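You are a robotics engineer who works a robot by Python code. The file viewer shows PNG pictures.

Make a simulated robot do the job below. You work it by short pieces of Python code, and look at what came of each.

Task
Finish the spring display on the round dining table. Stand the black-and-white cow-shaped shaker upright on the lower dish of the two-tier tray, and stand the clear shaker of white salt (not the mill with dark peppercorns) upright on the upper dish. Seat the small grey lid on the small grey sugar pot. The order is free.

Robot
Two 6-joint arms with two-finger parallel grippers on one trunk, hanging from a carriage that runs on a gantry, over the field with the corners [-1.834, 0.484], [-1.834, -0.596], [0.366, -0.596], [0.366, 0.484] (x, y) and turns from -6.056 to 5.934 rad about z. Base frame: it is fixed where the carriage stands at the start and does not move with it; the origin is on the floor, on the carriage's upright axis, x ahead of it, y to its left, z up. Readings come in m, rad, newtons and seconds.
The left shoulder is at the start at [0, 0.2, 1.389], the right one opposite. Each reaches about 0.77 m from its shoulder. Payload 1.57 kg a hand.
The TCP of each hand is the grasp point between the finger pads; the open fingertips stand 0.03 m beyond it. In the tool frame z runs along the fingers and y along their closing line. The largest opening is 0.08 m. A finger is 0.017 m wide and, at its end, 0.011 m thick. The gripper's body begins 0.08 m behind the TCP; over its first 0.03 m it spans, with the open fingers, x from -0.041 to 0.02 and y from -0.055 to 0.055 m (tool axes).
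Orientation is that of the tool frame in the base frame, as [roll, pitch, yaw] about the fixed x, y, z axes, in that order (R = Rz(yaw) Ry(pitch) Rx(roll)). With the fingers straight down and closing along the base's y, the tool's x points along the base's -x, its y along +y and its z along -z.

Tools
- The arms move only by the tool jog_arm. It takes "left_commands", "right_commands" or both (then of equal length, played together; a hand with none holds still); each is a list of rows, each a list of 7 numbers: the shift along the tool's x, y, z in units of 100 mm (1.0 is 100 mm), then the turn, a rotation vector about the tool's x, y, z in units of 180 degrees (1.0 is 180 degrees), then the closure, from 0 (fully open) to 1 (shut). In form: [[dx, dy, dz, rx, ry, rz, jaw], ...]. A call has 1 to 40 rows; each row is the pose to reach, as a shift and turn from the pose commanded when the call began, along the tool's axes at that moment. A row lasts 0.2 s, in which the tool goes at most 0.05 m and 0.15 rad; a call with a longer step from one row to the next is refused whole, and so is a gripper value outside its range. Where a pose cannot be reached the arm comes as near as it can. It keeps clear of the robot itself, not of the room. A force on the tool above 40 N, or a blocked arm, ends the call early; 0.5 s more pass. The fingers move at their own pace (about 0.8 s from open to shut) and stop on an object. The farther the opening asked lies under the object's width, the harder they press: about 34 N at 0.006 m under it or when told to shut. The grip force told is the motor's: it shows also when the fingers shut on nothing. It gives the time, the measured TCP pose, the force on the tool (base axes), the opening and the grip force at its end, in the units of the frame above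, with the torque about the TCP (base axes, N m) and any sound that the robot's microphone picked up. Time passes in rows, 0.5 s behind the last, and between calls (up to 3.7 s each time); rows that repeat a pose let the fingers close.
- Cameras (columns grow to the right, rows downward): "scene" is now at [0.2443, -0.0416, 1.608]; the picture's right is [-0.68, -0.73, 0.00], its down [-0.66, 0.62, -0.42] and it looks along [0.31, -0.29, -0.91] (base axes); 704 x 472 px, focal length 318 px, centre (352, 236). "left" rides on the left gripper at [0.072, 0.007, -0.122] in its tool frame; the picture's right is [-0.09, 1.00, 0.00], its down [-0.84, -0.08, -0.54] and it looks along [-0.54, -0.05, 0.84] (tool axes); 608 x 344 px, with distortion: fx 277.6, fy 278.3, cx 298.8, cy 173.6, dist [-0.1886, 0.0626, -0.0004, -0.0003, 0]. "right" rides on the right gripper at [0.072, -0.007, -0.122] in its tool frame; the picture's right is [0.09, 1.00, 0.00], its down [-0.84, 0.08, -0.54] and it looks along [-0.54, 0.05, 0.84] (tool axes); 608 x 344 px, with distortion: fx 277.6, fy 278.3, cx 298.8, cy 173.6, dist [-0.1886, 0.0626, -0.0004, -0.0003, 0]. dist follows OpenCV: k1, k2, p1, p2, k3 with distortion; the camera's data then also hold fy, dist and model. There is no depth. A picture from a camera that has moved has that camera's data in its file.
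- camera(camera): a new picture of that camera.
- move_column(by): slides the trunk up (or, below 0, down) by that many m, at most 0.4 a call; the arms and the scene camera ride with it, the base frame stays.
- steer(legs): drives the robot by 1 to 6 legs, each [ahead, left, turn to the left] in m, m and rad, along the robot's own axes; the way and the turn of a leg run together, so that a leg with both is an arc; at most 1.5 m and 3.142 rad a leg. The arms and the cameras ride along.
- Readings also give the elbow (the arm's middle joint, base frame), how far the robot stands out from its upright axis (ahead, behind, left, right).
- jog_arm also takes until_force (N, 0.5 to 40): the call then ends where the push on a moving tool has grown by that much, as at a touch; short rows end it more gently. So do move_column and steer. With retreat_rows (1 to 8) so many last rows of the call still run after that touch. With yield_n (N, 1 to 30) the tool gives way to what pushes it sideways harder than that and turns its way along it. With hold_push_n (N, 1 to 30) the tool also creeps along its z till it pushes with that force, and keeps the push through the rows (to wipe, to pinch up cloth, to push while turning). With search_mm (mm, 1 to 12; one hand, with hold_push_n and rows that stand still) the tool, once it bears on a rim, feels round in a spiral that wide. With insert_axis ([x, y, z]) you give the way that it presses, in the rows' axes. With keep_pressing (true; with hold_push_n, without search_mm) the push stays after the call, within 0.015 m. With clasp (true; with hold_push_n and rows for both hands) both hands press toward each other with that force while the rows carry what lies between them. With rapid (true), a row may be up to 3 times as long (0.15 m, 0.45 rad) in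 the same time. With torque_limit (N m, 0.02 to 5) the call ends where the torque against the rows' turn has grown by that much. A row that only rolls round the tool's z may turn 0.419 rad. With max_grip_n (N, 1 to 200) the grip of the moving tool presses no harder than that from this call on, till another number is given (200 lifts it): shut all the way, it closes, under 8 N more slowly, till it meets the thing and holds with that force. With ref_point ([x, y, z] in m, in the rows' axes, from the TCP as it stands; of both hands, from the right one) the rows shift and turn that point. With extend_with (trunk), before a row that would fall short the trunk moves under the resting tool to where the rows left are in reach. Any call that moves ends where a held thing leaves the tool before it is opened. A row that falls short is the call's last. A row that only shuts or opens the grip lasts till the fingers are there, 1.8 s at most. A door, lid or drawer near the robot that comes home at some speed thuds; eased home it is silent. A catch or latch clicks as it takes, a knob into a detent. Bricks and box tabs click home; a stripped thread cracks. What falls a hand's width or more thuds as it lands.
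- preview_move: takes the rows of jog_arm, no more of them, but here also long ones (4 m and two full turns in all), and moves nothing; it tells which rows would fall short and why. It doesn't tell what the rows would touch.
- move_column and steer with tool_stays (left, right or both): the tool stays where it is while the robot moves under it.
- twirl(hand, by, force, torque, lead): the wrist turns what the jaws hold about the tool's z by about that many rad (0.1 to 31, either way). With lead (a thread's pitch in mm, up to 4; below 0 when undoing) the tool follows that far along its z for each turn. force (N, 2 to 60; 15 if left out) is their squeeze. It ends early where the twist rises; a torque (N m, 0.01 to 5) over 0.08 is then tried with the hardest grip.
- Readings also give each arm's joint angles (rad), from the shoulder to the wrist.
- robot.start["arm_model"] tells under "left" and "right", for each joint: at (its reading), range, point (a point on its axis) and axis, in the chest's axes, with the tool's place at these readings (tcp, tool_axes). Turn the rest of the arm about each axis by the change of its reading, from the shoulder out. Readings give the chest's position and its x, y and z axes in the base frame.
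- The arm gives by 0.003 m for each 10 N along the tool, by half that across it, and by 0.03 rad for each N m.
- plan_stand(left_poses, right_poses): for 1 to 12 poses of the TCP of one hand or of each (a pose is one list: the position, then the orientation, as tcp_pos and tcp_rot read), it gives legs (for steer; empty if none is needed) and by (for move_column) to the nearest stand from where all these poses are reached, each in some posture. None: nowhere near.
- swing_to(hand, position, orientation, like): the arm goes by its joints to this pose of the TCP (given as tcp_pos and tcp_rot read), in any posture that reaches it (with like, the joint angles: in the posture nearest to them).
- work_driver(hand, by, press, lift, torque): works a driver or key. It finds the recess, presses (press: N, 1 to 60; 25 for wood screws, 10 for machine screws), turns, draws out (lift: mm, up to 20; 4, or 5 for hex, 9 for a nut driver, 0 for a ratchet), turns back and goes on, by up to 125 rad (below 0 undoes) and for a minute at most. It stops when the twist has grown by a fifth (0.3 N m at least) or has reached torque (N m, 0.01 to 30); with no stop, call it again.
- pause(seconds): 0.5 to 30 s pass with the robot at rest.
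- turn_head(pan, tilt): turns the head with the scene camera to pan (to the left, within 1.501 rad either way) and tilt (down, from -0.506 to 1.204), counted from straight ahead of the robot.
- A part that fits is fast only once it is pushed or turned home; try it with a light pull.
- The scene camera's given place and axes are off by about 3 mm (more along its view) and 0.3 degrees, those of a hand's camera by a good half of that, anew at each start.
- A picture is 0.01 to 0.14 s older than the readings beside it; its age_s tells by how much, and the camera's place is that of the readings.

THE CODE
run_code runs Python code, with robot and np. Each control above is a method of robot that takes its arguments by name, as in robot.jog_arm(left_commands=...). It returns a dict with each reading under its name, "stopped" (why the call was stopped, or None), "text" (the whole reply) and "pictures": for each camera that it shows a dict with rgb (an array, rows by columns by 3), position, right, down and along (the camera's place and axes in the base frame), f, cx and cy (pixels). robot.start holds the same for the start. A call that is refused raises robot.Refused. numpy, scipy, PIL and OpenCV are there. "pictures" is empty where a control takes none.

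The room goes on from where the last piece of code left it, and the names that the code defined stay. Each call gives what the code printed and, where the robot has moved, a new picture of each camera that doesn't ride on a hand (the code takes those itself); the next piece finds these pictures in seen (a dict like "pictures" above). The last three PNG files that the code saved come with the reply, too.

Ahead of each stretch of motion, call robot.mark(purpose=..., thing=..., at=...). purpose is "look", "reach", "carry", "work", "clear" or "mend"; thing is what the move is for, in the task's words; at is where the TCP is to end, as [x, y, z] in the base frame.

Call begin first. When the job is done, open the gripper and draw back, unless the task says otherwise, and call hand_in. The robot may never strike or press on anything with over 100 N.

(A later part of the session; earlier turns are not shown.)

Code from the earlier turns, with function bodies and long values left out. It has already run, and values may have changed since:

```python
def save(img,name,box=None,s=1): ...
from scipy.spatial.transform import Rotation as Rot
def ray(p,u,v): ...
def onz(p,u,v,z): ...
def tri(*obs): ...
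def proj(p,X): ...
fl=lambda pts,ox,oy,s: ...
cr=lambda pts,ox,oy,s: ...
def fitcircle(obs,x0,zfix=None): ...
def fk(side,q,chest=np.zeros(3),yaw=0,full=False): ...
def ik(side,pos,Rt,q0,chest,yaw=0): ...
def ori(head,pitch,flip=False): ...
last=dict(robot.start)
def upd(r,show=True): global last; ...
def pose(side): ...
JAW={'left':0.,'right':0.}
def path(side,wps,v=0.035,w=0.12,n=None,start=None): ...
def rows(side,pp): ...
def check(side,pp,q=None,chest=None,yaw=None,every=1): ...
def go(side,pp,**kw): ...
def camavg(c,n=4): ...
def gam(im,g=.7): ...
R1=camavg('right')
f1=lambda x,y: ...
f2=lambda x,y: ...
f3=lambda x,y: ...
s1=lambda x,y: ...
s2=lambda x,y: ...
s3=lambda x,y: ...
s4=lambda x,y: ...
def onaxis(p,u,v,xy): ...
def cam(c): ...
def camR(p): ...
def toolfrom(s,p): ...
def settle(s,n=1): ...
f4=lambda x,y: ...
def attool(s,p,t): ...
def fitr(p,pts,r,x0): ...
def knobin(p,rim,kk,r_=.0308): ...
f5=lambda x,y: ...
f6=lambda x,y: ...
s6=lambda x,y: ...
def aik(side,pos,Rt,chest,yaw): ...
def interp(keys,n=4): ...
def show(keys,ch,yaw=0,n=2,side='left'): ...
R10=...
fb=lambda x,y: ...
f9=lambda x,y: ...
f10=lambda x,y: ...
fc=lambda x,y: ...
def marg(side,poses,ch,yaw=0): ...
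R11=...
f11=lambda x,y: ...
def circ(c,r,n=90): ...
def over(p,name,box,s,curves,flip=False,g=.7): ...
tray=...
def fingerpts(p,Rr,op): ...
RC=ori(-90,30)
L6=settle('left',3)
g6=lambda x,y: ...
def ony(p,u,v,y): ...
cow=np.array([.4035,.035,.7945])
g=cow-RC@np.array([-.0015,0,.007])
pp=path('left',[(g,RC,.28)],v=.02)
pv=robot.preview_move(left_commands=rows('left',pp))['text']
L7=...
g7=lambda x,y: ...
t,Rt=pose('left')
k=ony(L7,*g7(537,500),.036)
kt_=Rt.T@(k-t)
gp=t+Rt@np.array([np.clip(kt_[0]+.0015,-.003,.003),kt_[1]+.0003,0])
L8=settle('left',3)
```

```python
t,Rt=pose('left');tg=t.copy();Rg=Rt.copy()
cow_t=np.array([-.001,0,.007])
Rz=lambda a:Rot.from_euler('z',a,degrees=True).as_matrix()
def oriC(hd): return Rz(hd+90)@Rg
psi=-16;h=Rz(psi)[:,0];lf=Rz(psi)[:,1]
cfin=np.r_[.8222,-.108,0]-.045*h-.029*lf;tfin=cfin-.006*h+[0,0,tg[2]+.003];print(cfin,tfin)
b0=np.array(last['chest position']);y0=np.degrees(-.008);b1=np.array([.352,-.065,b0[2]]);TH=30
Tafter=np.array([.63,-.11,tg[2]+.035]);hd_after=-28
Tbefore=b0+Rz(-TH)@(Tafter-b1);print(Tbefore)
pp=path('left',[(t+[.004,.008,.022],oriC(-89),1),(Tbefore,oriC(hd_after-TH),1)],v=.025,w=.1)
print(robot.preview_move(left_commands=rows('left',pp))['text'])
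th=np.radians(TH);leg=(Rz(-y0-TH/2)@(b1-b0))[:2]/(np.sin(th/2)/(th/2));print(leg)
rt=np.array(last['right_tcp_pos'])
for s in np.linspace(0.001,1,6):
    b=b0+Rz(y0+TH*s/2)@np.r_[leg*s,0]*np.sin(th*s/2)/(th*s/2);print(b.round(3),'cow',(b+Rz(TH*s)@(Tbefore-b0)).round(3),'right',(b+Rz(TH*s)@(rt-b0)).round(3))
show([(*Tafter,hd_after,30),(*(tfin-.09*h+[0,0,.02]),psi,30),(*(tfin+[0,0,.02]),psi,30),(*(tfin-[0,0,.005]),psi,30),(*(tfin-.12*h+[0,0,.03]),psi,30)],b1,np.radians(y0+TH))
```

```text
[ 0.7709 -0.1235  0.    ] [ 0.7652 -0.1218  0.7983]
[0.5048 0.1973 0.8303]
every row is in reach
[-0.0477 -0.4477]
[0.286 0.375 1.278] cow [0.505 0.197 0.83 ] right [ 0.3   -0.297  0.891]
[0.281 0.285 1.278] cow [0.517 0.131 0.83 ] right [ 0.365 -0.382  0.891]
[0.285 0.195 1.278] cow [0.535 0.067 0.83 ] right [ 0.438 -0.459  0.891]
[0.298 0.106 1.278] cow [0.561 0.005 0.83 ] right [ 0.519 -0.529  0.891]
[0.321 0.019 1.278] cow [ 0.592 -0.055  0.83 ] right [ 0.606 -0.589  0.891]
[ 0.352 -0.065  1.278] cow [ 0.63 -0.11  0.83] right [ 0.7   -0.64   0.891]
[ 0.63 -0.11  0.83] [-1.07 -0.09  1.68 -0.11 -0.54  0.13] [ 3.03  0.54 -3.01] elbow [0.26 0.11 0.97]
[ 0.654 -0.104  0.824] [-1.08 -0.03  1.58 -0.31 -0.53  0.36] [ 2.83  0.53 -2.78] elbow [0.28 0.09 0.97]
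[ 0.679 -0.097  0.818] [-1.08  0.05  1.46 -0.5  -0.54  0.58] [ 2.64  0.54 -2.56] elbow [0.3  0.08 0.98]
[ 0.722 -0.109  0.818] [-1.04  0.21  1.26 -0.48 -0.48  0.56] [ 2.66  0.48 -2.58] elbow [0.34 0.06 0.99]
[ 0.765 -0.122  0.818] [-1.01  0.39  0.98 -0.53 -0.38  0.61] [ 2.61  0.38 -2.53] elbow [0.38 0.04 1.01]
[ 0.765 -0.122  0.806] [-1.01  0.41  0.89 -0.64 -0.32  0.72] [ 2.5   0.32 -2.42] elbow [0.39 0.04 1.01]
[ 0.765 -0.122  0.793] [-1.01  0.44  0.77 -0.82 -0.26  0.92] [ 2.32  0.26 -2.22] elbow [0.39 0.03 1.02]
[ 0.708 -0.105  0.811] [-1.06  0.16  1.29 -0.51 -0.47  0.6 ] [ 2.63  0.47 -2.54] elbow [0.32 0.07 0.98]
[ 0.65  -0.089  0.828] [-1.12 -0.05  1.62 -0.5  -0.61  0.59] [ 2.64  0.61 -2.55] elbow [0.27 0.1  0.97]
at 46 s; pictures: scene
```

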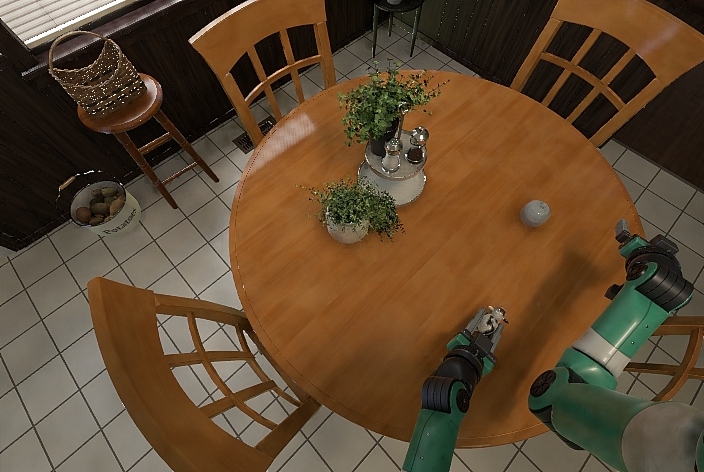

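```python
b1=np.array([.352,-.09,b0[2]]);Tafter=np.array([.63,-.135,tg[2]+.035])
Tbefore=b0+Rz(-TH)@(Tafter-b1)
leg=(Rz(-y0-TH/2)@(b1-b0))[:2]/(np.sin(th/2)/(th/2))
pp=path('left',[(t+[.004,.008,.022],oriC(-89),1),(Tbefore,oriC(hd_after-TH),1)],v=.025,w=.1)
robot.mark(purpose='carry',thing='black-and-white cow-shaped shaker',at=list(map(float,tfin)))
r=go('left',pp)
if r['stopped'] is None and r['left_opening']>.03:
    r=upd(robot.steer(legs=[[float(leg[0]),float(leg[1]),float(th)]]))
L9=settle('left',3);S11=camavg('scene')
tray2=tray+[(circ([.8222,-.108,.860],.0765),'cyan')]
save(gam(L9['rgb'][::-1,::-1]),'a.png',(220,100,400,280),6)
over(L9,'b.png',(80,60,400,320),4,tray2,True)
```

```text
time: 49.3
left_tcp_pos: [0.5053, 0.1984, 0.8298]
left_tcp_rot: [-3.138, 1.044, 2.131]
left_ft_force: [1.0, -0.2, 0.2]
left_moment: [0.03, 0.03, -0.01]
left_opening: 0.0347
left_grasp_force: 20.0
left_joint angles: [-1.063, -0.094, 0.0, 1.677, -0.096, -0.545, 0.113]
left_elbow: [0.2912, 0.5701, 0.9736]
left joints allow a turn about the tool's z of: [3.142, -2.793]
trunk travel left (down, up): [-0.438, 0.198]
chest position: [0.2865, 0.3752, 1.2779]
time: 52.2
left_tcp_pos: [0.6288, -0.1184, 0.8304]
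left_tcp_rot: [-3.138, 1.044, 2.668]
left_ft_force: [-0.1, 0.9, -0.2]
left_moment: [0.03, 0.0, 0.0]
left_opening: 0.0347
left_grasp_force: 20.2
left_joint angles: [-1.063, -0.094, 0.0, 1.677, -0.093, -0.543, 0.11]
left_elbow: [0.2517, 0.0903, 0.9735]
right_tcp_pos: [0.7047, -0.6502, 0.8911]
right_tcp_rot: [3.135, 0.995, 2.136]
right_ft_force: [0.4, -0.3, -0.7]
right_moment: [-0.03, 0.0, 0.0]
right_opening: 0.0778
right_grasp_force: 0.1
right_joint angles: [1.534, 0.052, 0.0, 1.81, 0.01, -0.866, -0.009]
right_elbow: [0.4739, -0.2935, 0.9815]
trunk travel left (down, up): [-0.438, 0.198]
robot x, y, heading: [0.349, -0.0788, 0.522]
stands out: [0.285, 0.094, 0.285, 0.704]
chest position: [0.35, -0.08, 1.2788]
chest axes: [[0.8644, 0.5028, 0.0], [-0.5028, 0.8644, -0.0001], [0.0, 0.0001, 1.0]]
head pan, tilt: [-0.754, 1.133]
rest pose [ 0.6279 -0.1191  0.8304] [-3.1343  1.0441  2.6682]
at 52 s; pictures: scene, a.png, b.png
```

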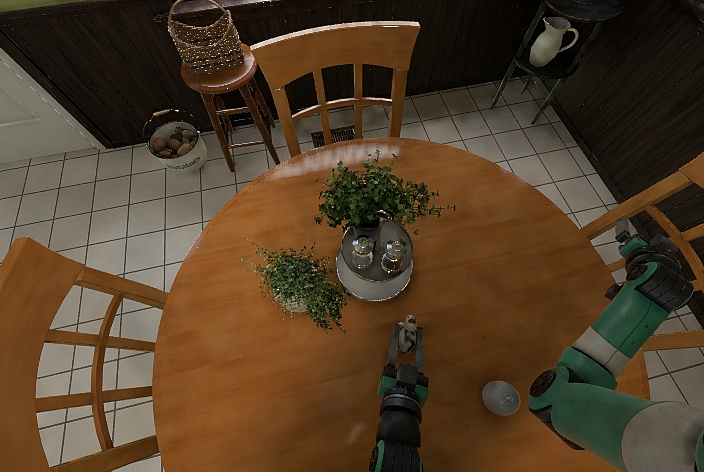

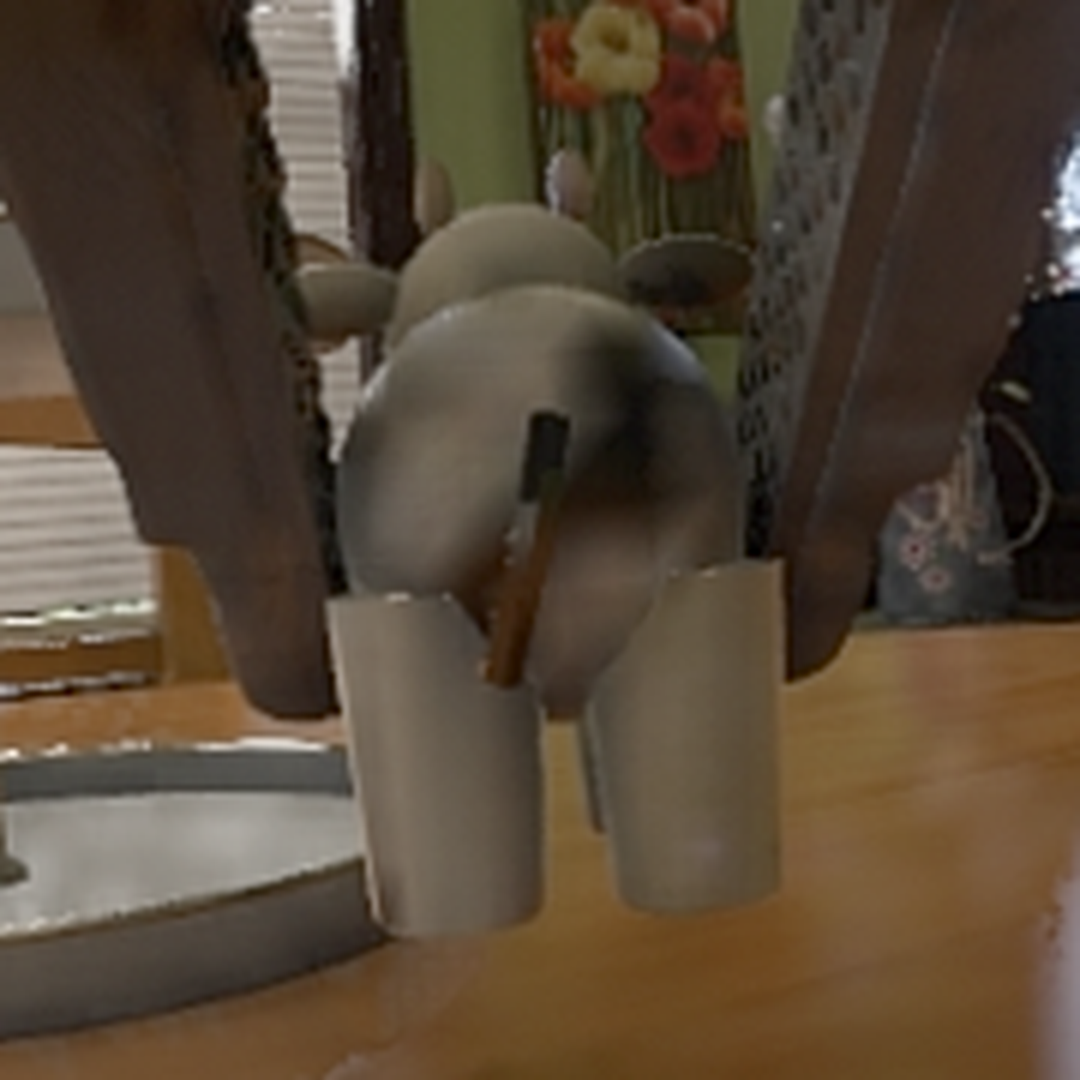

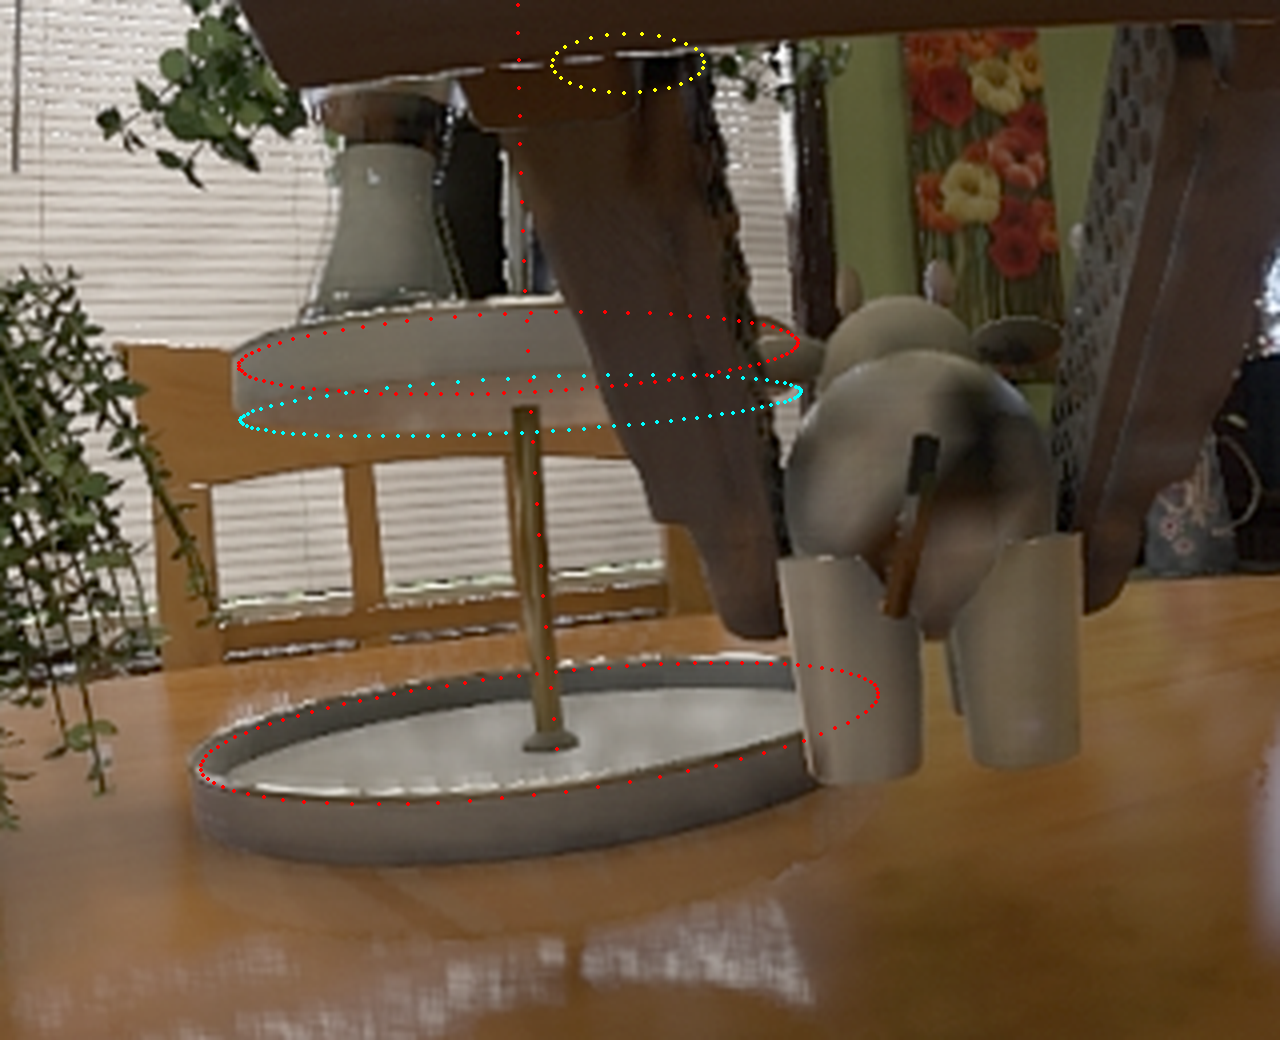

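```python
def along(p,uv,dist):
    t,Rt=toolfrom('left',p);hh=Rt[:,2]*[1,1,0];hh/=np.linalg.norm(hh);o,d=ray(p,*uv);return o+d*((t-o)@hh+dist)/(d@hh)
def cowz(p): return along(p,g7(568,146),.033)[2],along(p,g7(432,157),.033)[2],along(p,g7(460,935),-.016)[2],along(p,g7(700,912),-.016)[2]
print('table',cowz(L8),'now',cowz(L9))
zc=np.mean(cowz(L9));t,Rt=pose('left');zin=t[2]+((.7765+.862)/2-zc);print(zin)
tfin=cfin-.006*h+.001*lf
ent=tfin-.08*h+[0,0,zin]
pp=path('left',[(ent,oriC(psi),1)],v=.018,w=.06)
pv=robot.preview_move(left_commands=rows('left',pp+[(tfin+[0,0,zin],oriC(psi),1),(tfin+[0,0,.792],oriC(psi),1)]))['text'];print(pv)
if 'fall short' not in pv:
    go('left',pp);print(ent)
    L10=settle('left',3);S12=camavg('scene');print(cowz(L10))
    over(L10,'a.png',(120,60,440,300),4,tray2,True)
    over(S12,'b.png',(310,210,440,370),7,[])
```

```text
table (np.float64(0.8311254701702192), np.float64(0.8310498904010903), np.float64(0.761888264749981), np.float64(0.7618284170209252)) now (np.float64(0.8663604916229958), np.float64(0.8661889791947937), np.float64(0.7969045018054488), np.float64(0.7970033901864049))
0.8180825430103532
every row is in reach
time: 54.0
left_tcp_pos: [0.6905, -0.1006, 0.8193]
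left_tcp_rot: [3.136, 1.043, 2.864]
left_ft_force: [-0.3, 0.1, -0.6]
left_moment: [-0.02, -0.03, -0.01]
left_opening: 0.0347
left_grasp_force: 19.9
left_joint angles: [-1.035, 0.075, 0.0, 1.436, -0.419, -0.518, 0.487]
left_elbow: [0.2959, 0.0644, 0.9805]
left joints allow a turn about the tool's z of: [3.491, -2.443]
trunk travel left (down, up): [-0.438, 0.198]
chest position: [0.3501, -0.0803, 1.2788]
[ 0.6886 -0.0988  0.8181]
rest pose [ 0.6893 -0.1003  0.8188] [3.1407 1.0421 2.8653]
(np.float64(0.8546227625999475), np.float64(0.8545024144653681), np.float64(0.7853394611424825), np.float64(0.7853532347951283))
at 54 s; pictures: scene, a.png, b.png
```

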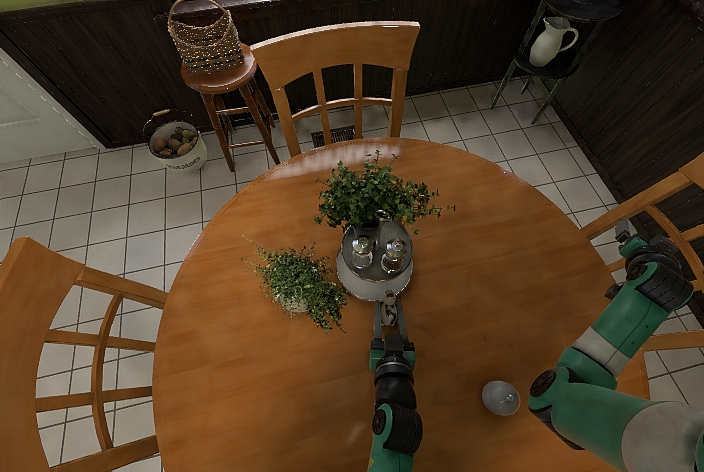

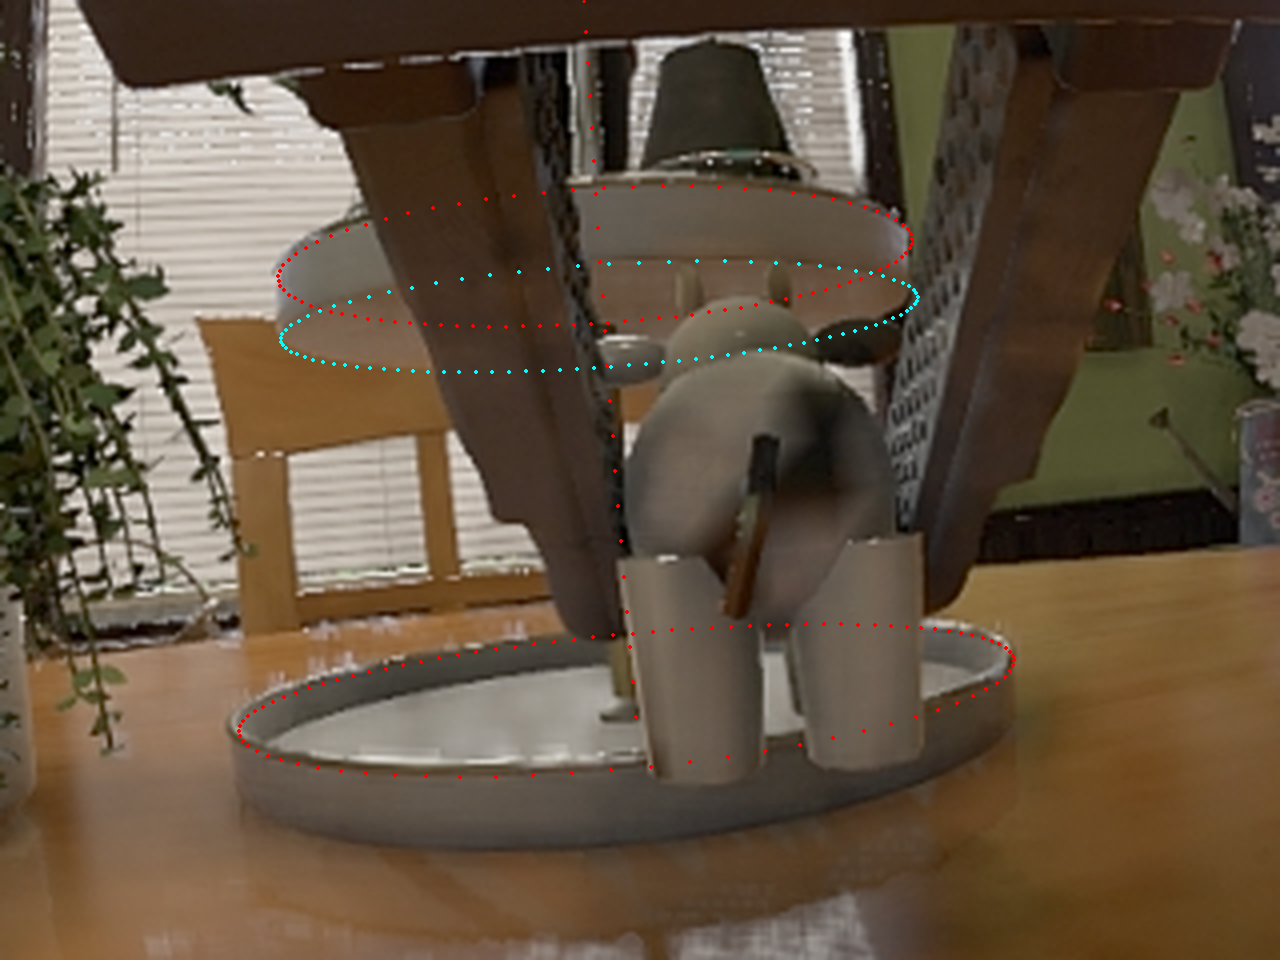

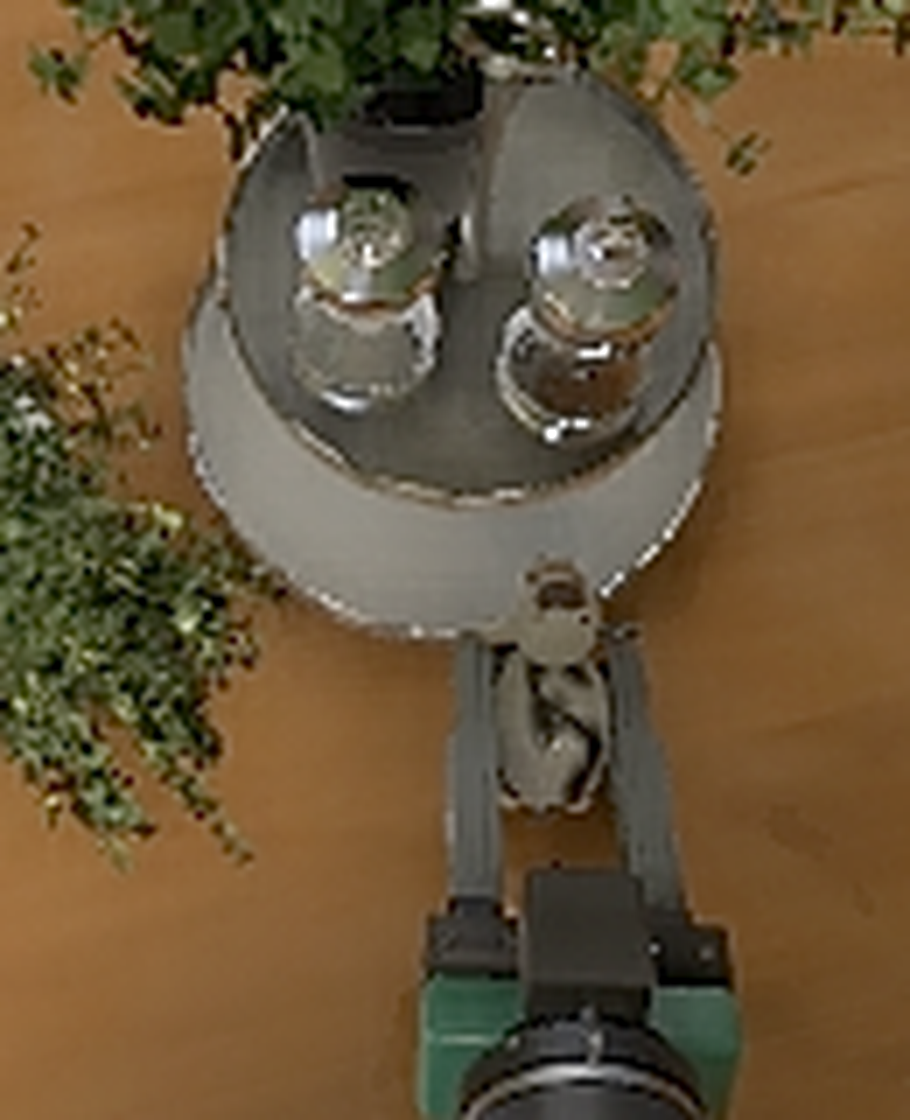

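```python
sc=lambda x,y:cr([(x,y)],310,210,7)[0]
d=onz(S12,*sc(553,718),.819)-onz(S12,*sc(470,275),.865);print('scene: cow rel post along/left',d@h,d@lf)
t,Rt=pose('left');d2=t+.006*h-[.8222,-.107,0];print('model',d2@h,d2@lf)
adv=-(d@h+d2@h)/2-.045;print(adv)
if abs(d@h-d2@h)<.008:
    pp=[(t+h*s+[0,0,-.001],Rt,1) for s in np.linspace(0,adv-.003,16)[1:]]
    pp+=[(t+h*adv-[0,0,dz],Rt,1) for dz in(.004,.009,.013,.016,.018,.020,.022,.024,.026,.028)]
    go('left',pp,until_force=3)
    L11=settle('left',3);S13=camavg('scene');print(cowz(L11))
    over(L11,'a.png',(120,60,440,300),4,[],True)
    over(S13,'b.png',(310,210,440,370),7,[])
```

```text
scene: cow rel post along/left -0.1244165793236364 -0.03068416773537297
model -0.12359321883413675 -0.030166905550104043
0.07900489907888657
time: 59.0
left_tcp_pos: [0.7662, -0.1209, 0.7988]
left_tcp_rot: [3.136, 1.043, 2.863]
left_ft_force: [0.1, -0.2, 0.2]
left_moment: [0.0, -0.03, 0.01]
left_opening: 0.0347
left_grasp_force: 19.9
left_joint angles: [-0.983, 0.414, 0.0, 0.852, -0.609, -0.276, 0.681]
left_elbow: [0.3866, 0.0232, 1.0152]
left joints allow a turn about the tool's z of: [3.665, -2.269]
trunk travel left (down, up): [-0.438, 0.198]
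chest position: [0.3502, -0.0803, 1.2788]
stopped in row 22 (left hand): the force on the tool changed by as much as was asked; the commanded pose now lies on the row's line, as far along as the tool got
rest pose [ 0.7663 -0.1222  0.798 ] [3.1408 1.045  2.8674]
(np.float64(0.8339528234945746), np.float64(0.8338319770262665), np.float64(0.7645267517963332), np.float64(0.7645417325347372))
at 59 s; pictures: scene, a.png, b.png
```

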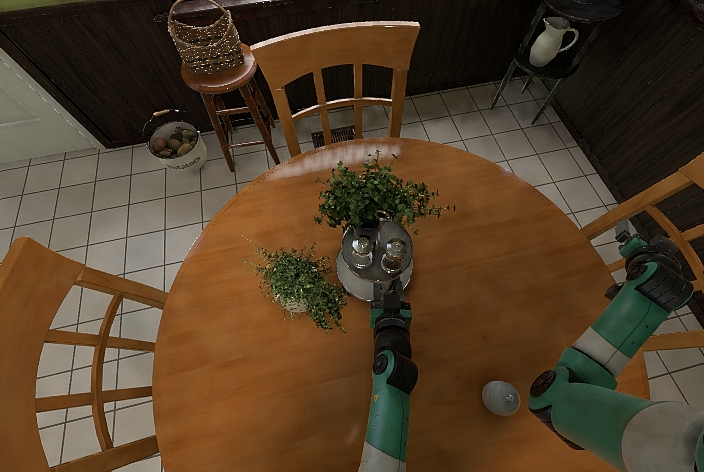

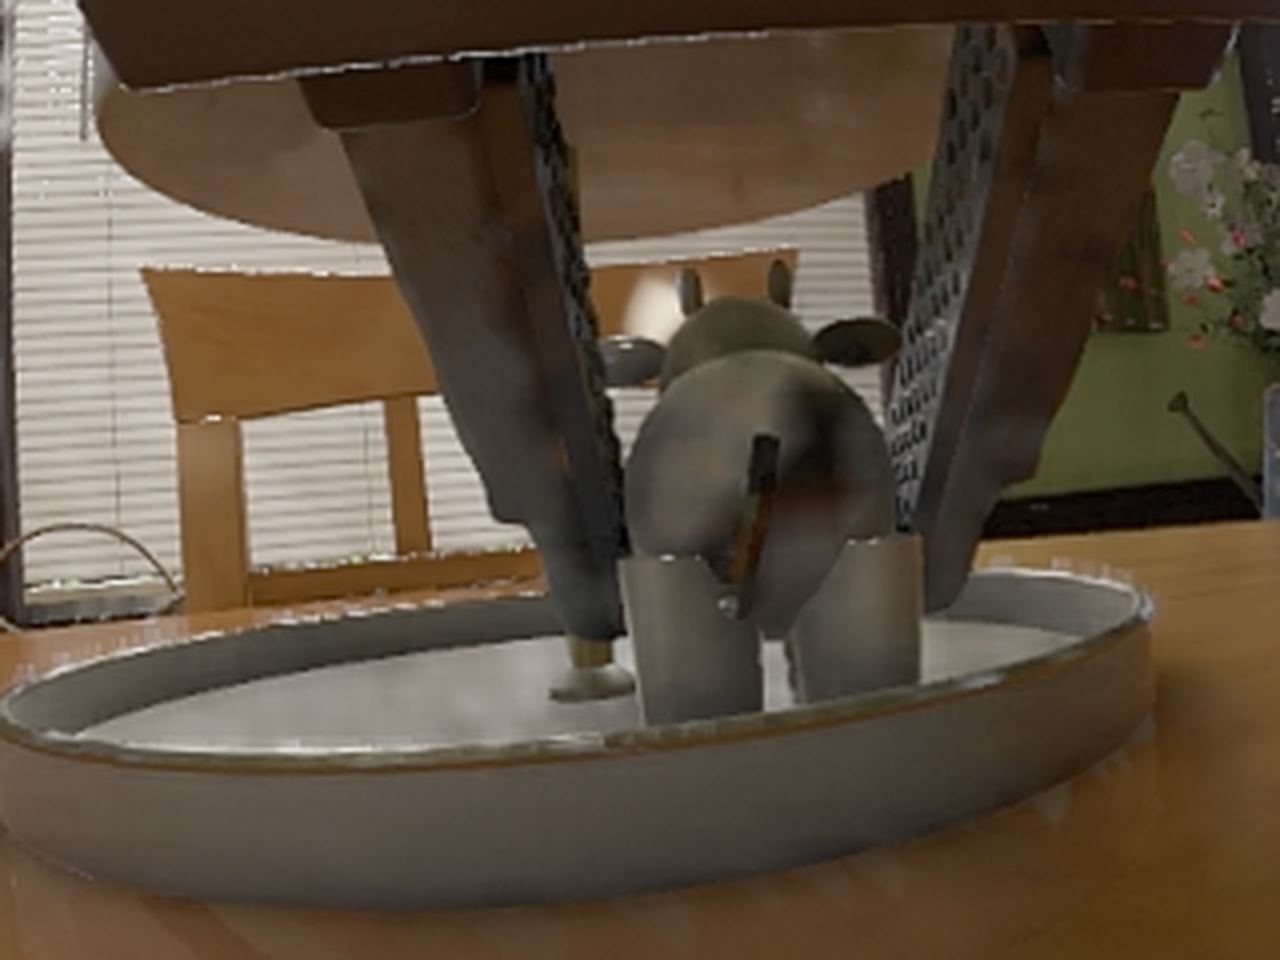

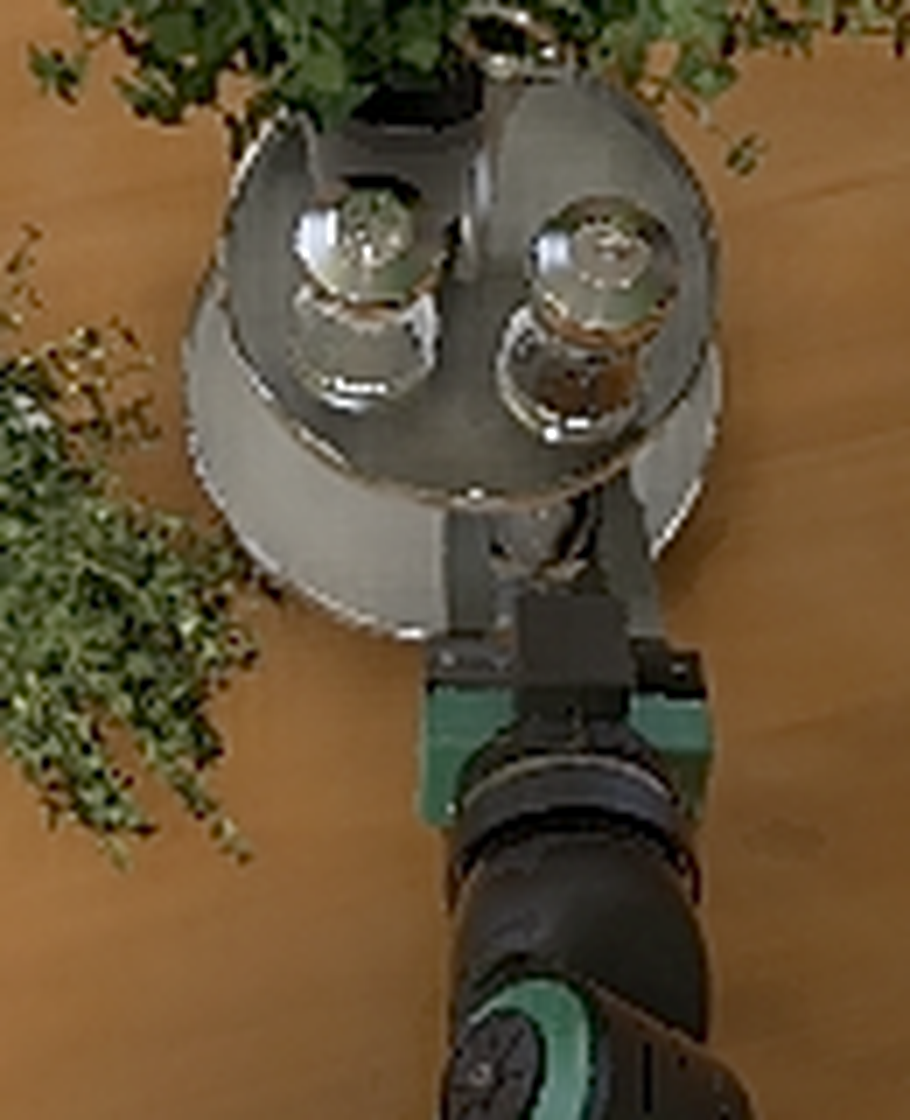

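```python
t,Rt=pose('left');JAW['left']=.32
e1=t-.15*h-.01*lf+[0,0,.055]
pp=[(t,Rt,.32),(t,Rt,.32)]+path('left',[(t-.06*Rt[:,2],Rt,.32),(e1,Rt,0)],v=.024)
pv=robot.preview_move(left_commands=rows('left',pp))['text'];print(pv)
if 'fall short' not in pv:
    robot.mark(purpose='clear',thing='black-and-white cow-shaped shaker',at=list(map(float,e1)))
    go('left',pp)
    L12=settle('left',3);S14=camavg('scene')
    save(gam(L12['rgb'][::-1,::-1]),'a.png',(140,60,460,344),4)
    over(S14,'b.png',(300,190,450,340),7,[])
    over(S14,'c.png',(470,368,530,428),14,[])
```

```text
every row is in reach
time: 62.1
left_tcp_pos: [0.6215, -0.0907, 0.8546]
left_tcp_rot: [3.134, 1.042, 2.861]
left_ft_force: [0.4, 0.7, -0.5]
left_moment: [0.02, -0.03, 0.01]
left_opening: 0.0799
left_grasp_force: 0.1
left_joint angles: [-1.147, -0.152, 0.0, 1.843, -0.457, -0.73, 0.527]
left_elbow: [0.2397, 0.0985, 0.9741]
left joints allow a turn about the tool's z of: [3.491, -2.443]
trunk travel left (down, up): [-0.438, 0.198]
chest position: [0.3502, -0.0803, 1.2788]
rest pose [ 0.6182 -0.0923  0.8552] [3.1381 1.041  2.8618]
at 62 s; pictures: scene, a.png, b.png, c.png
```

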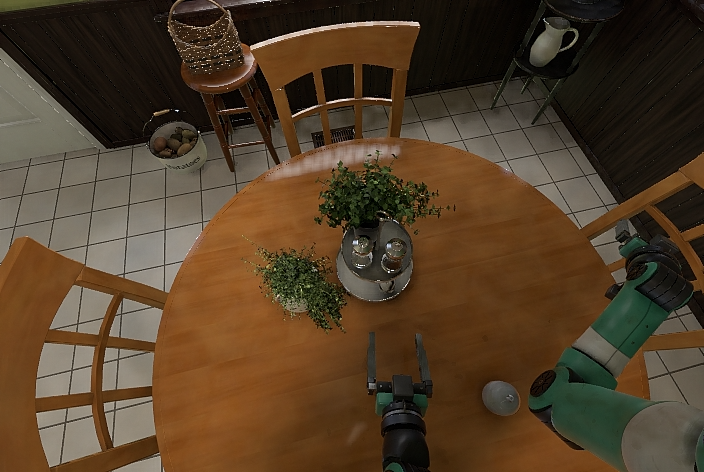

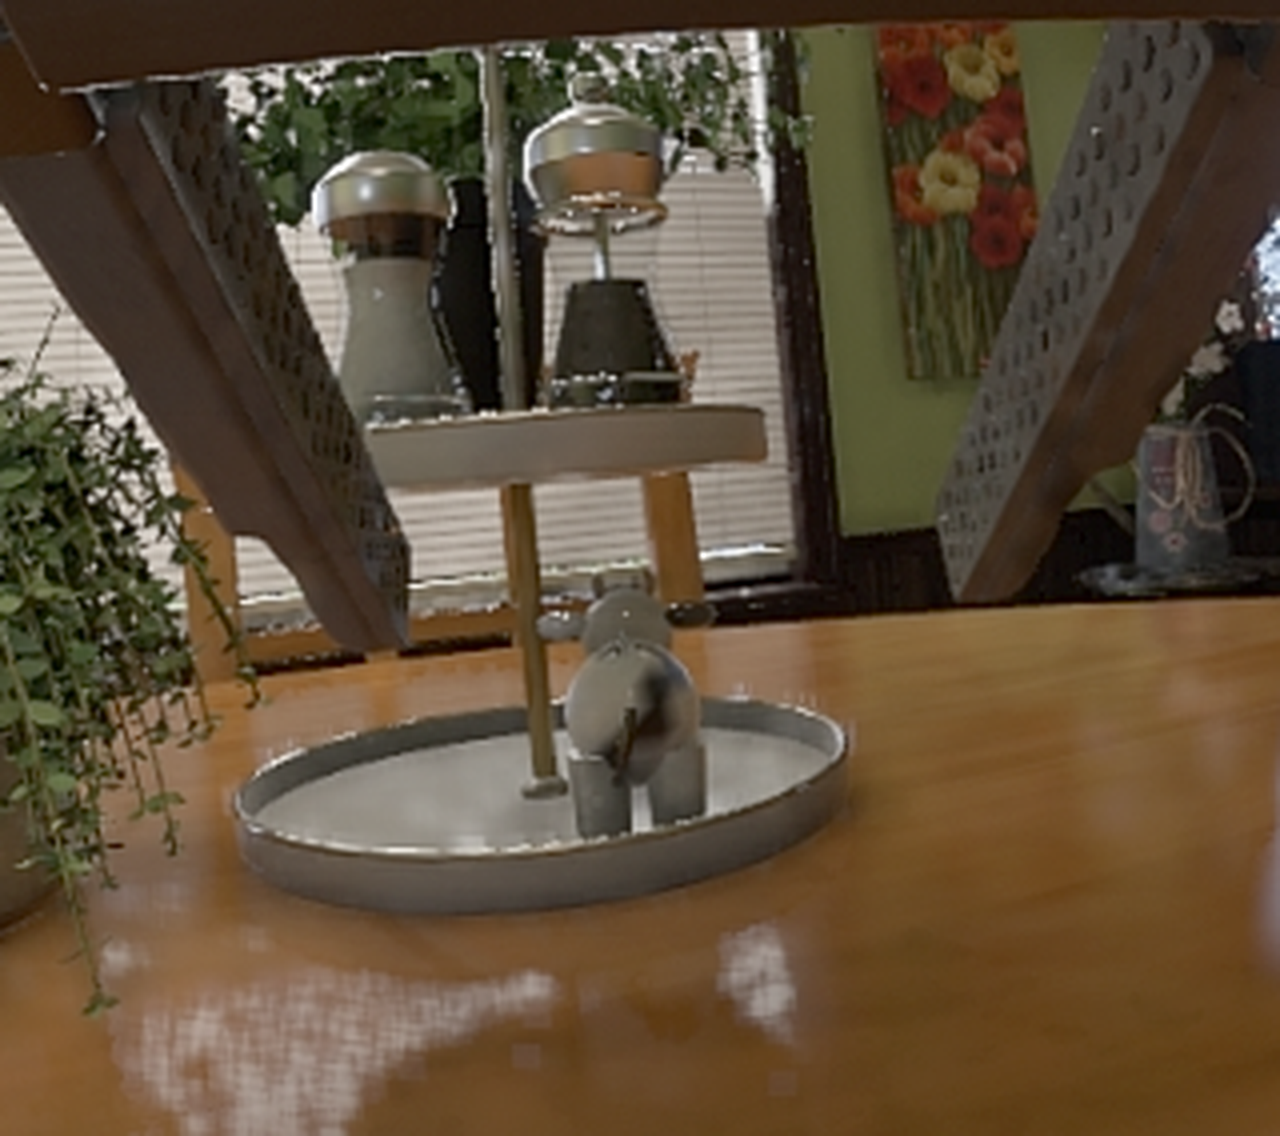

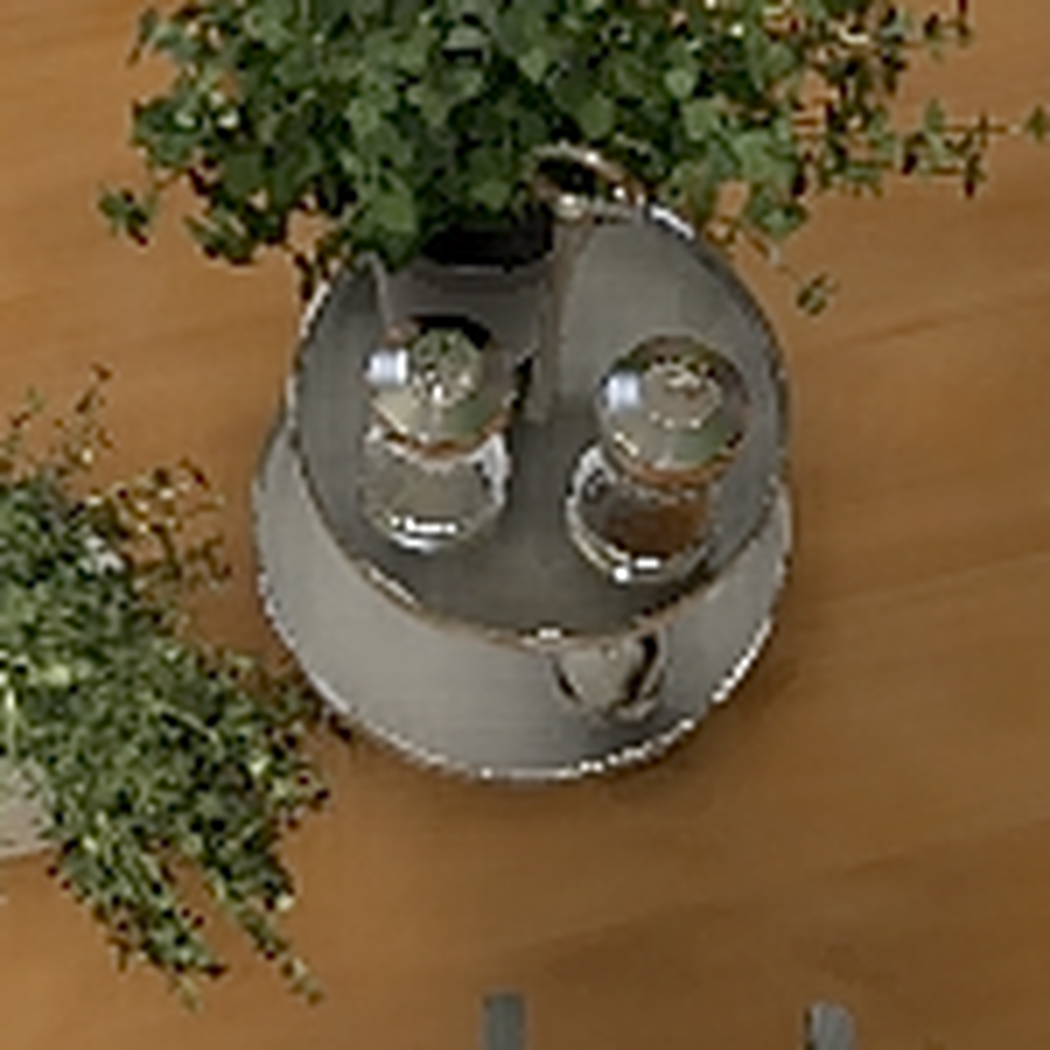

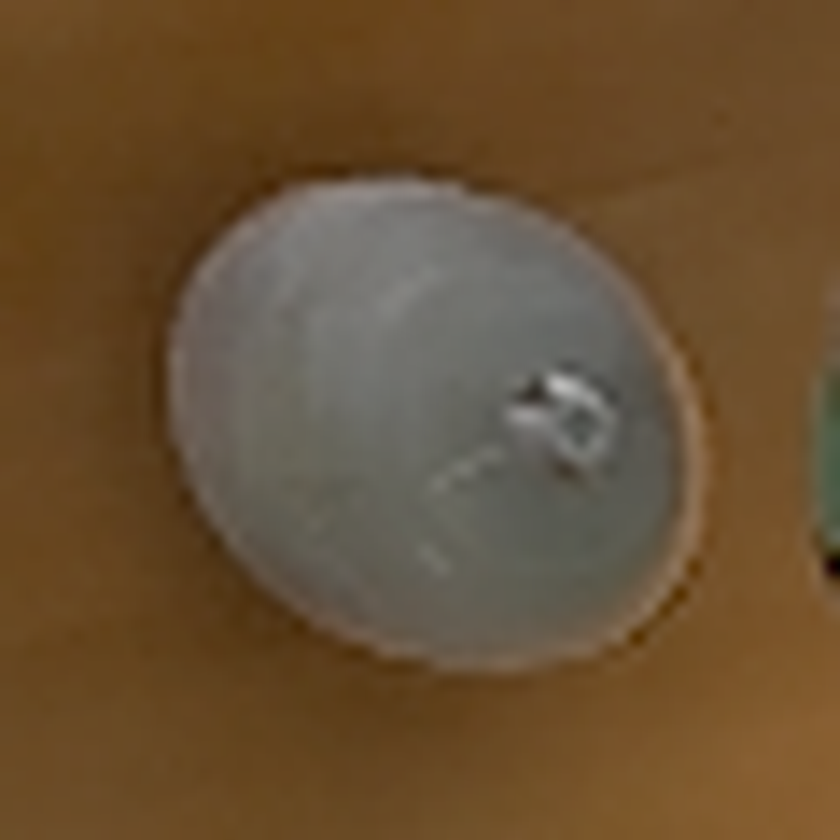

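Request:
hand_in()

```text
Handed in.
```

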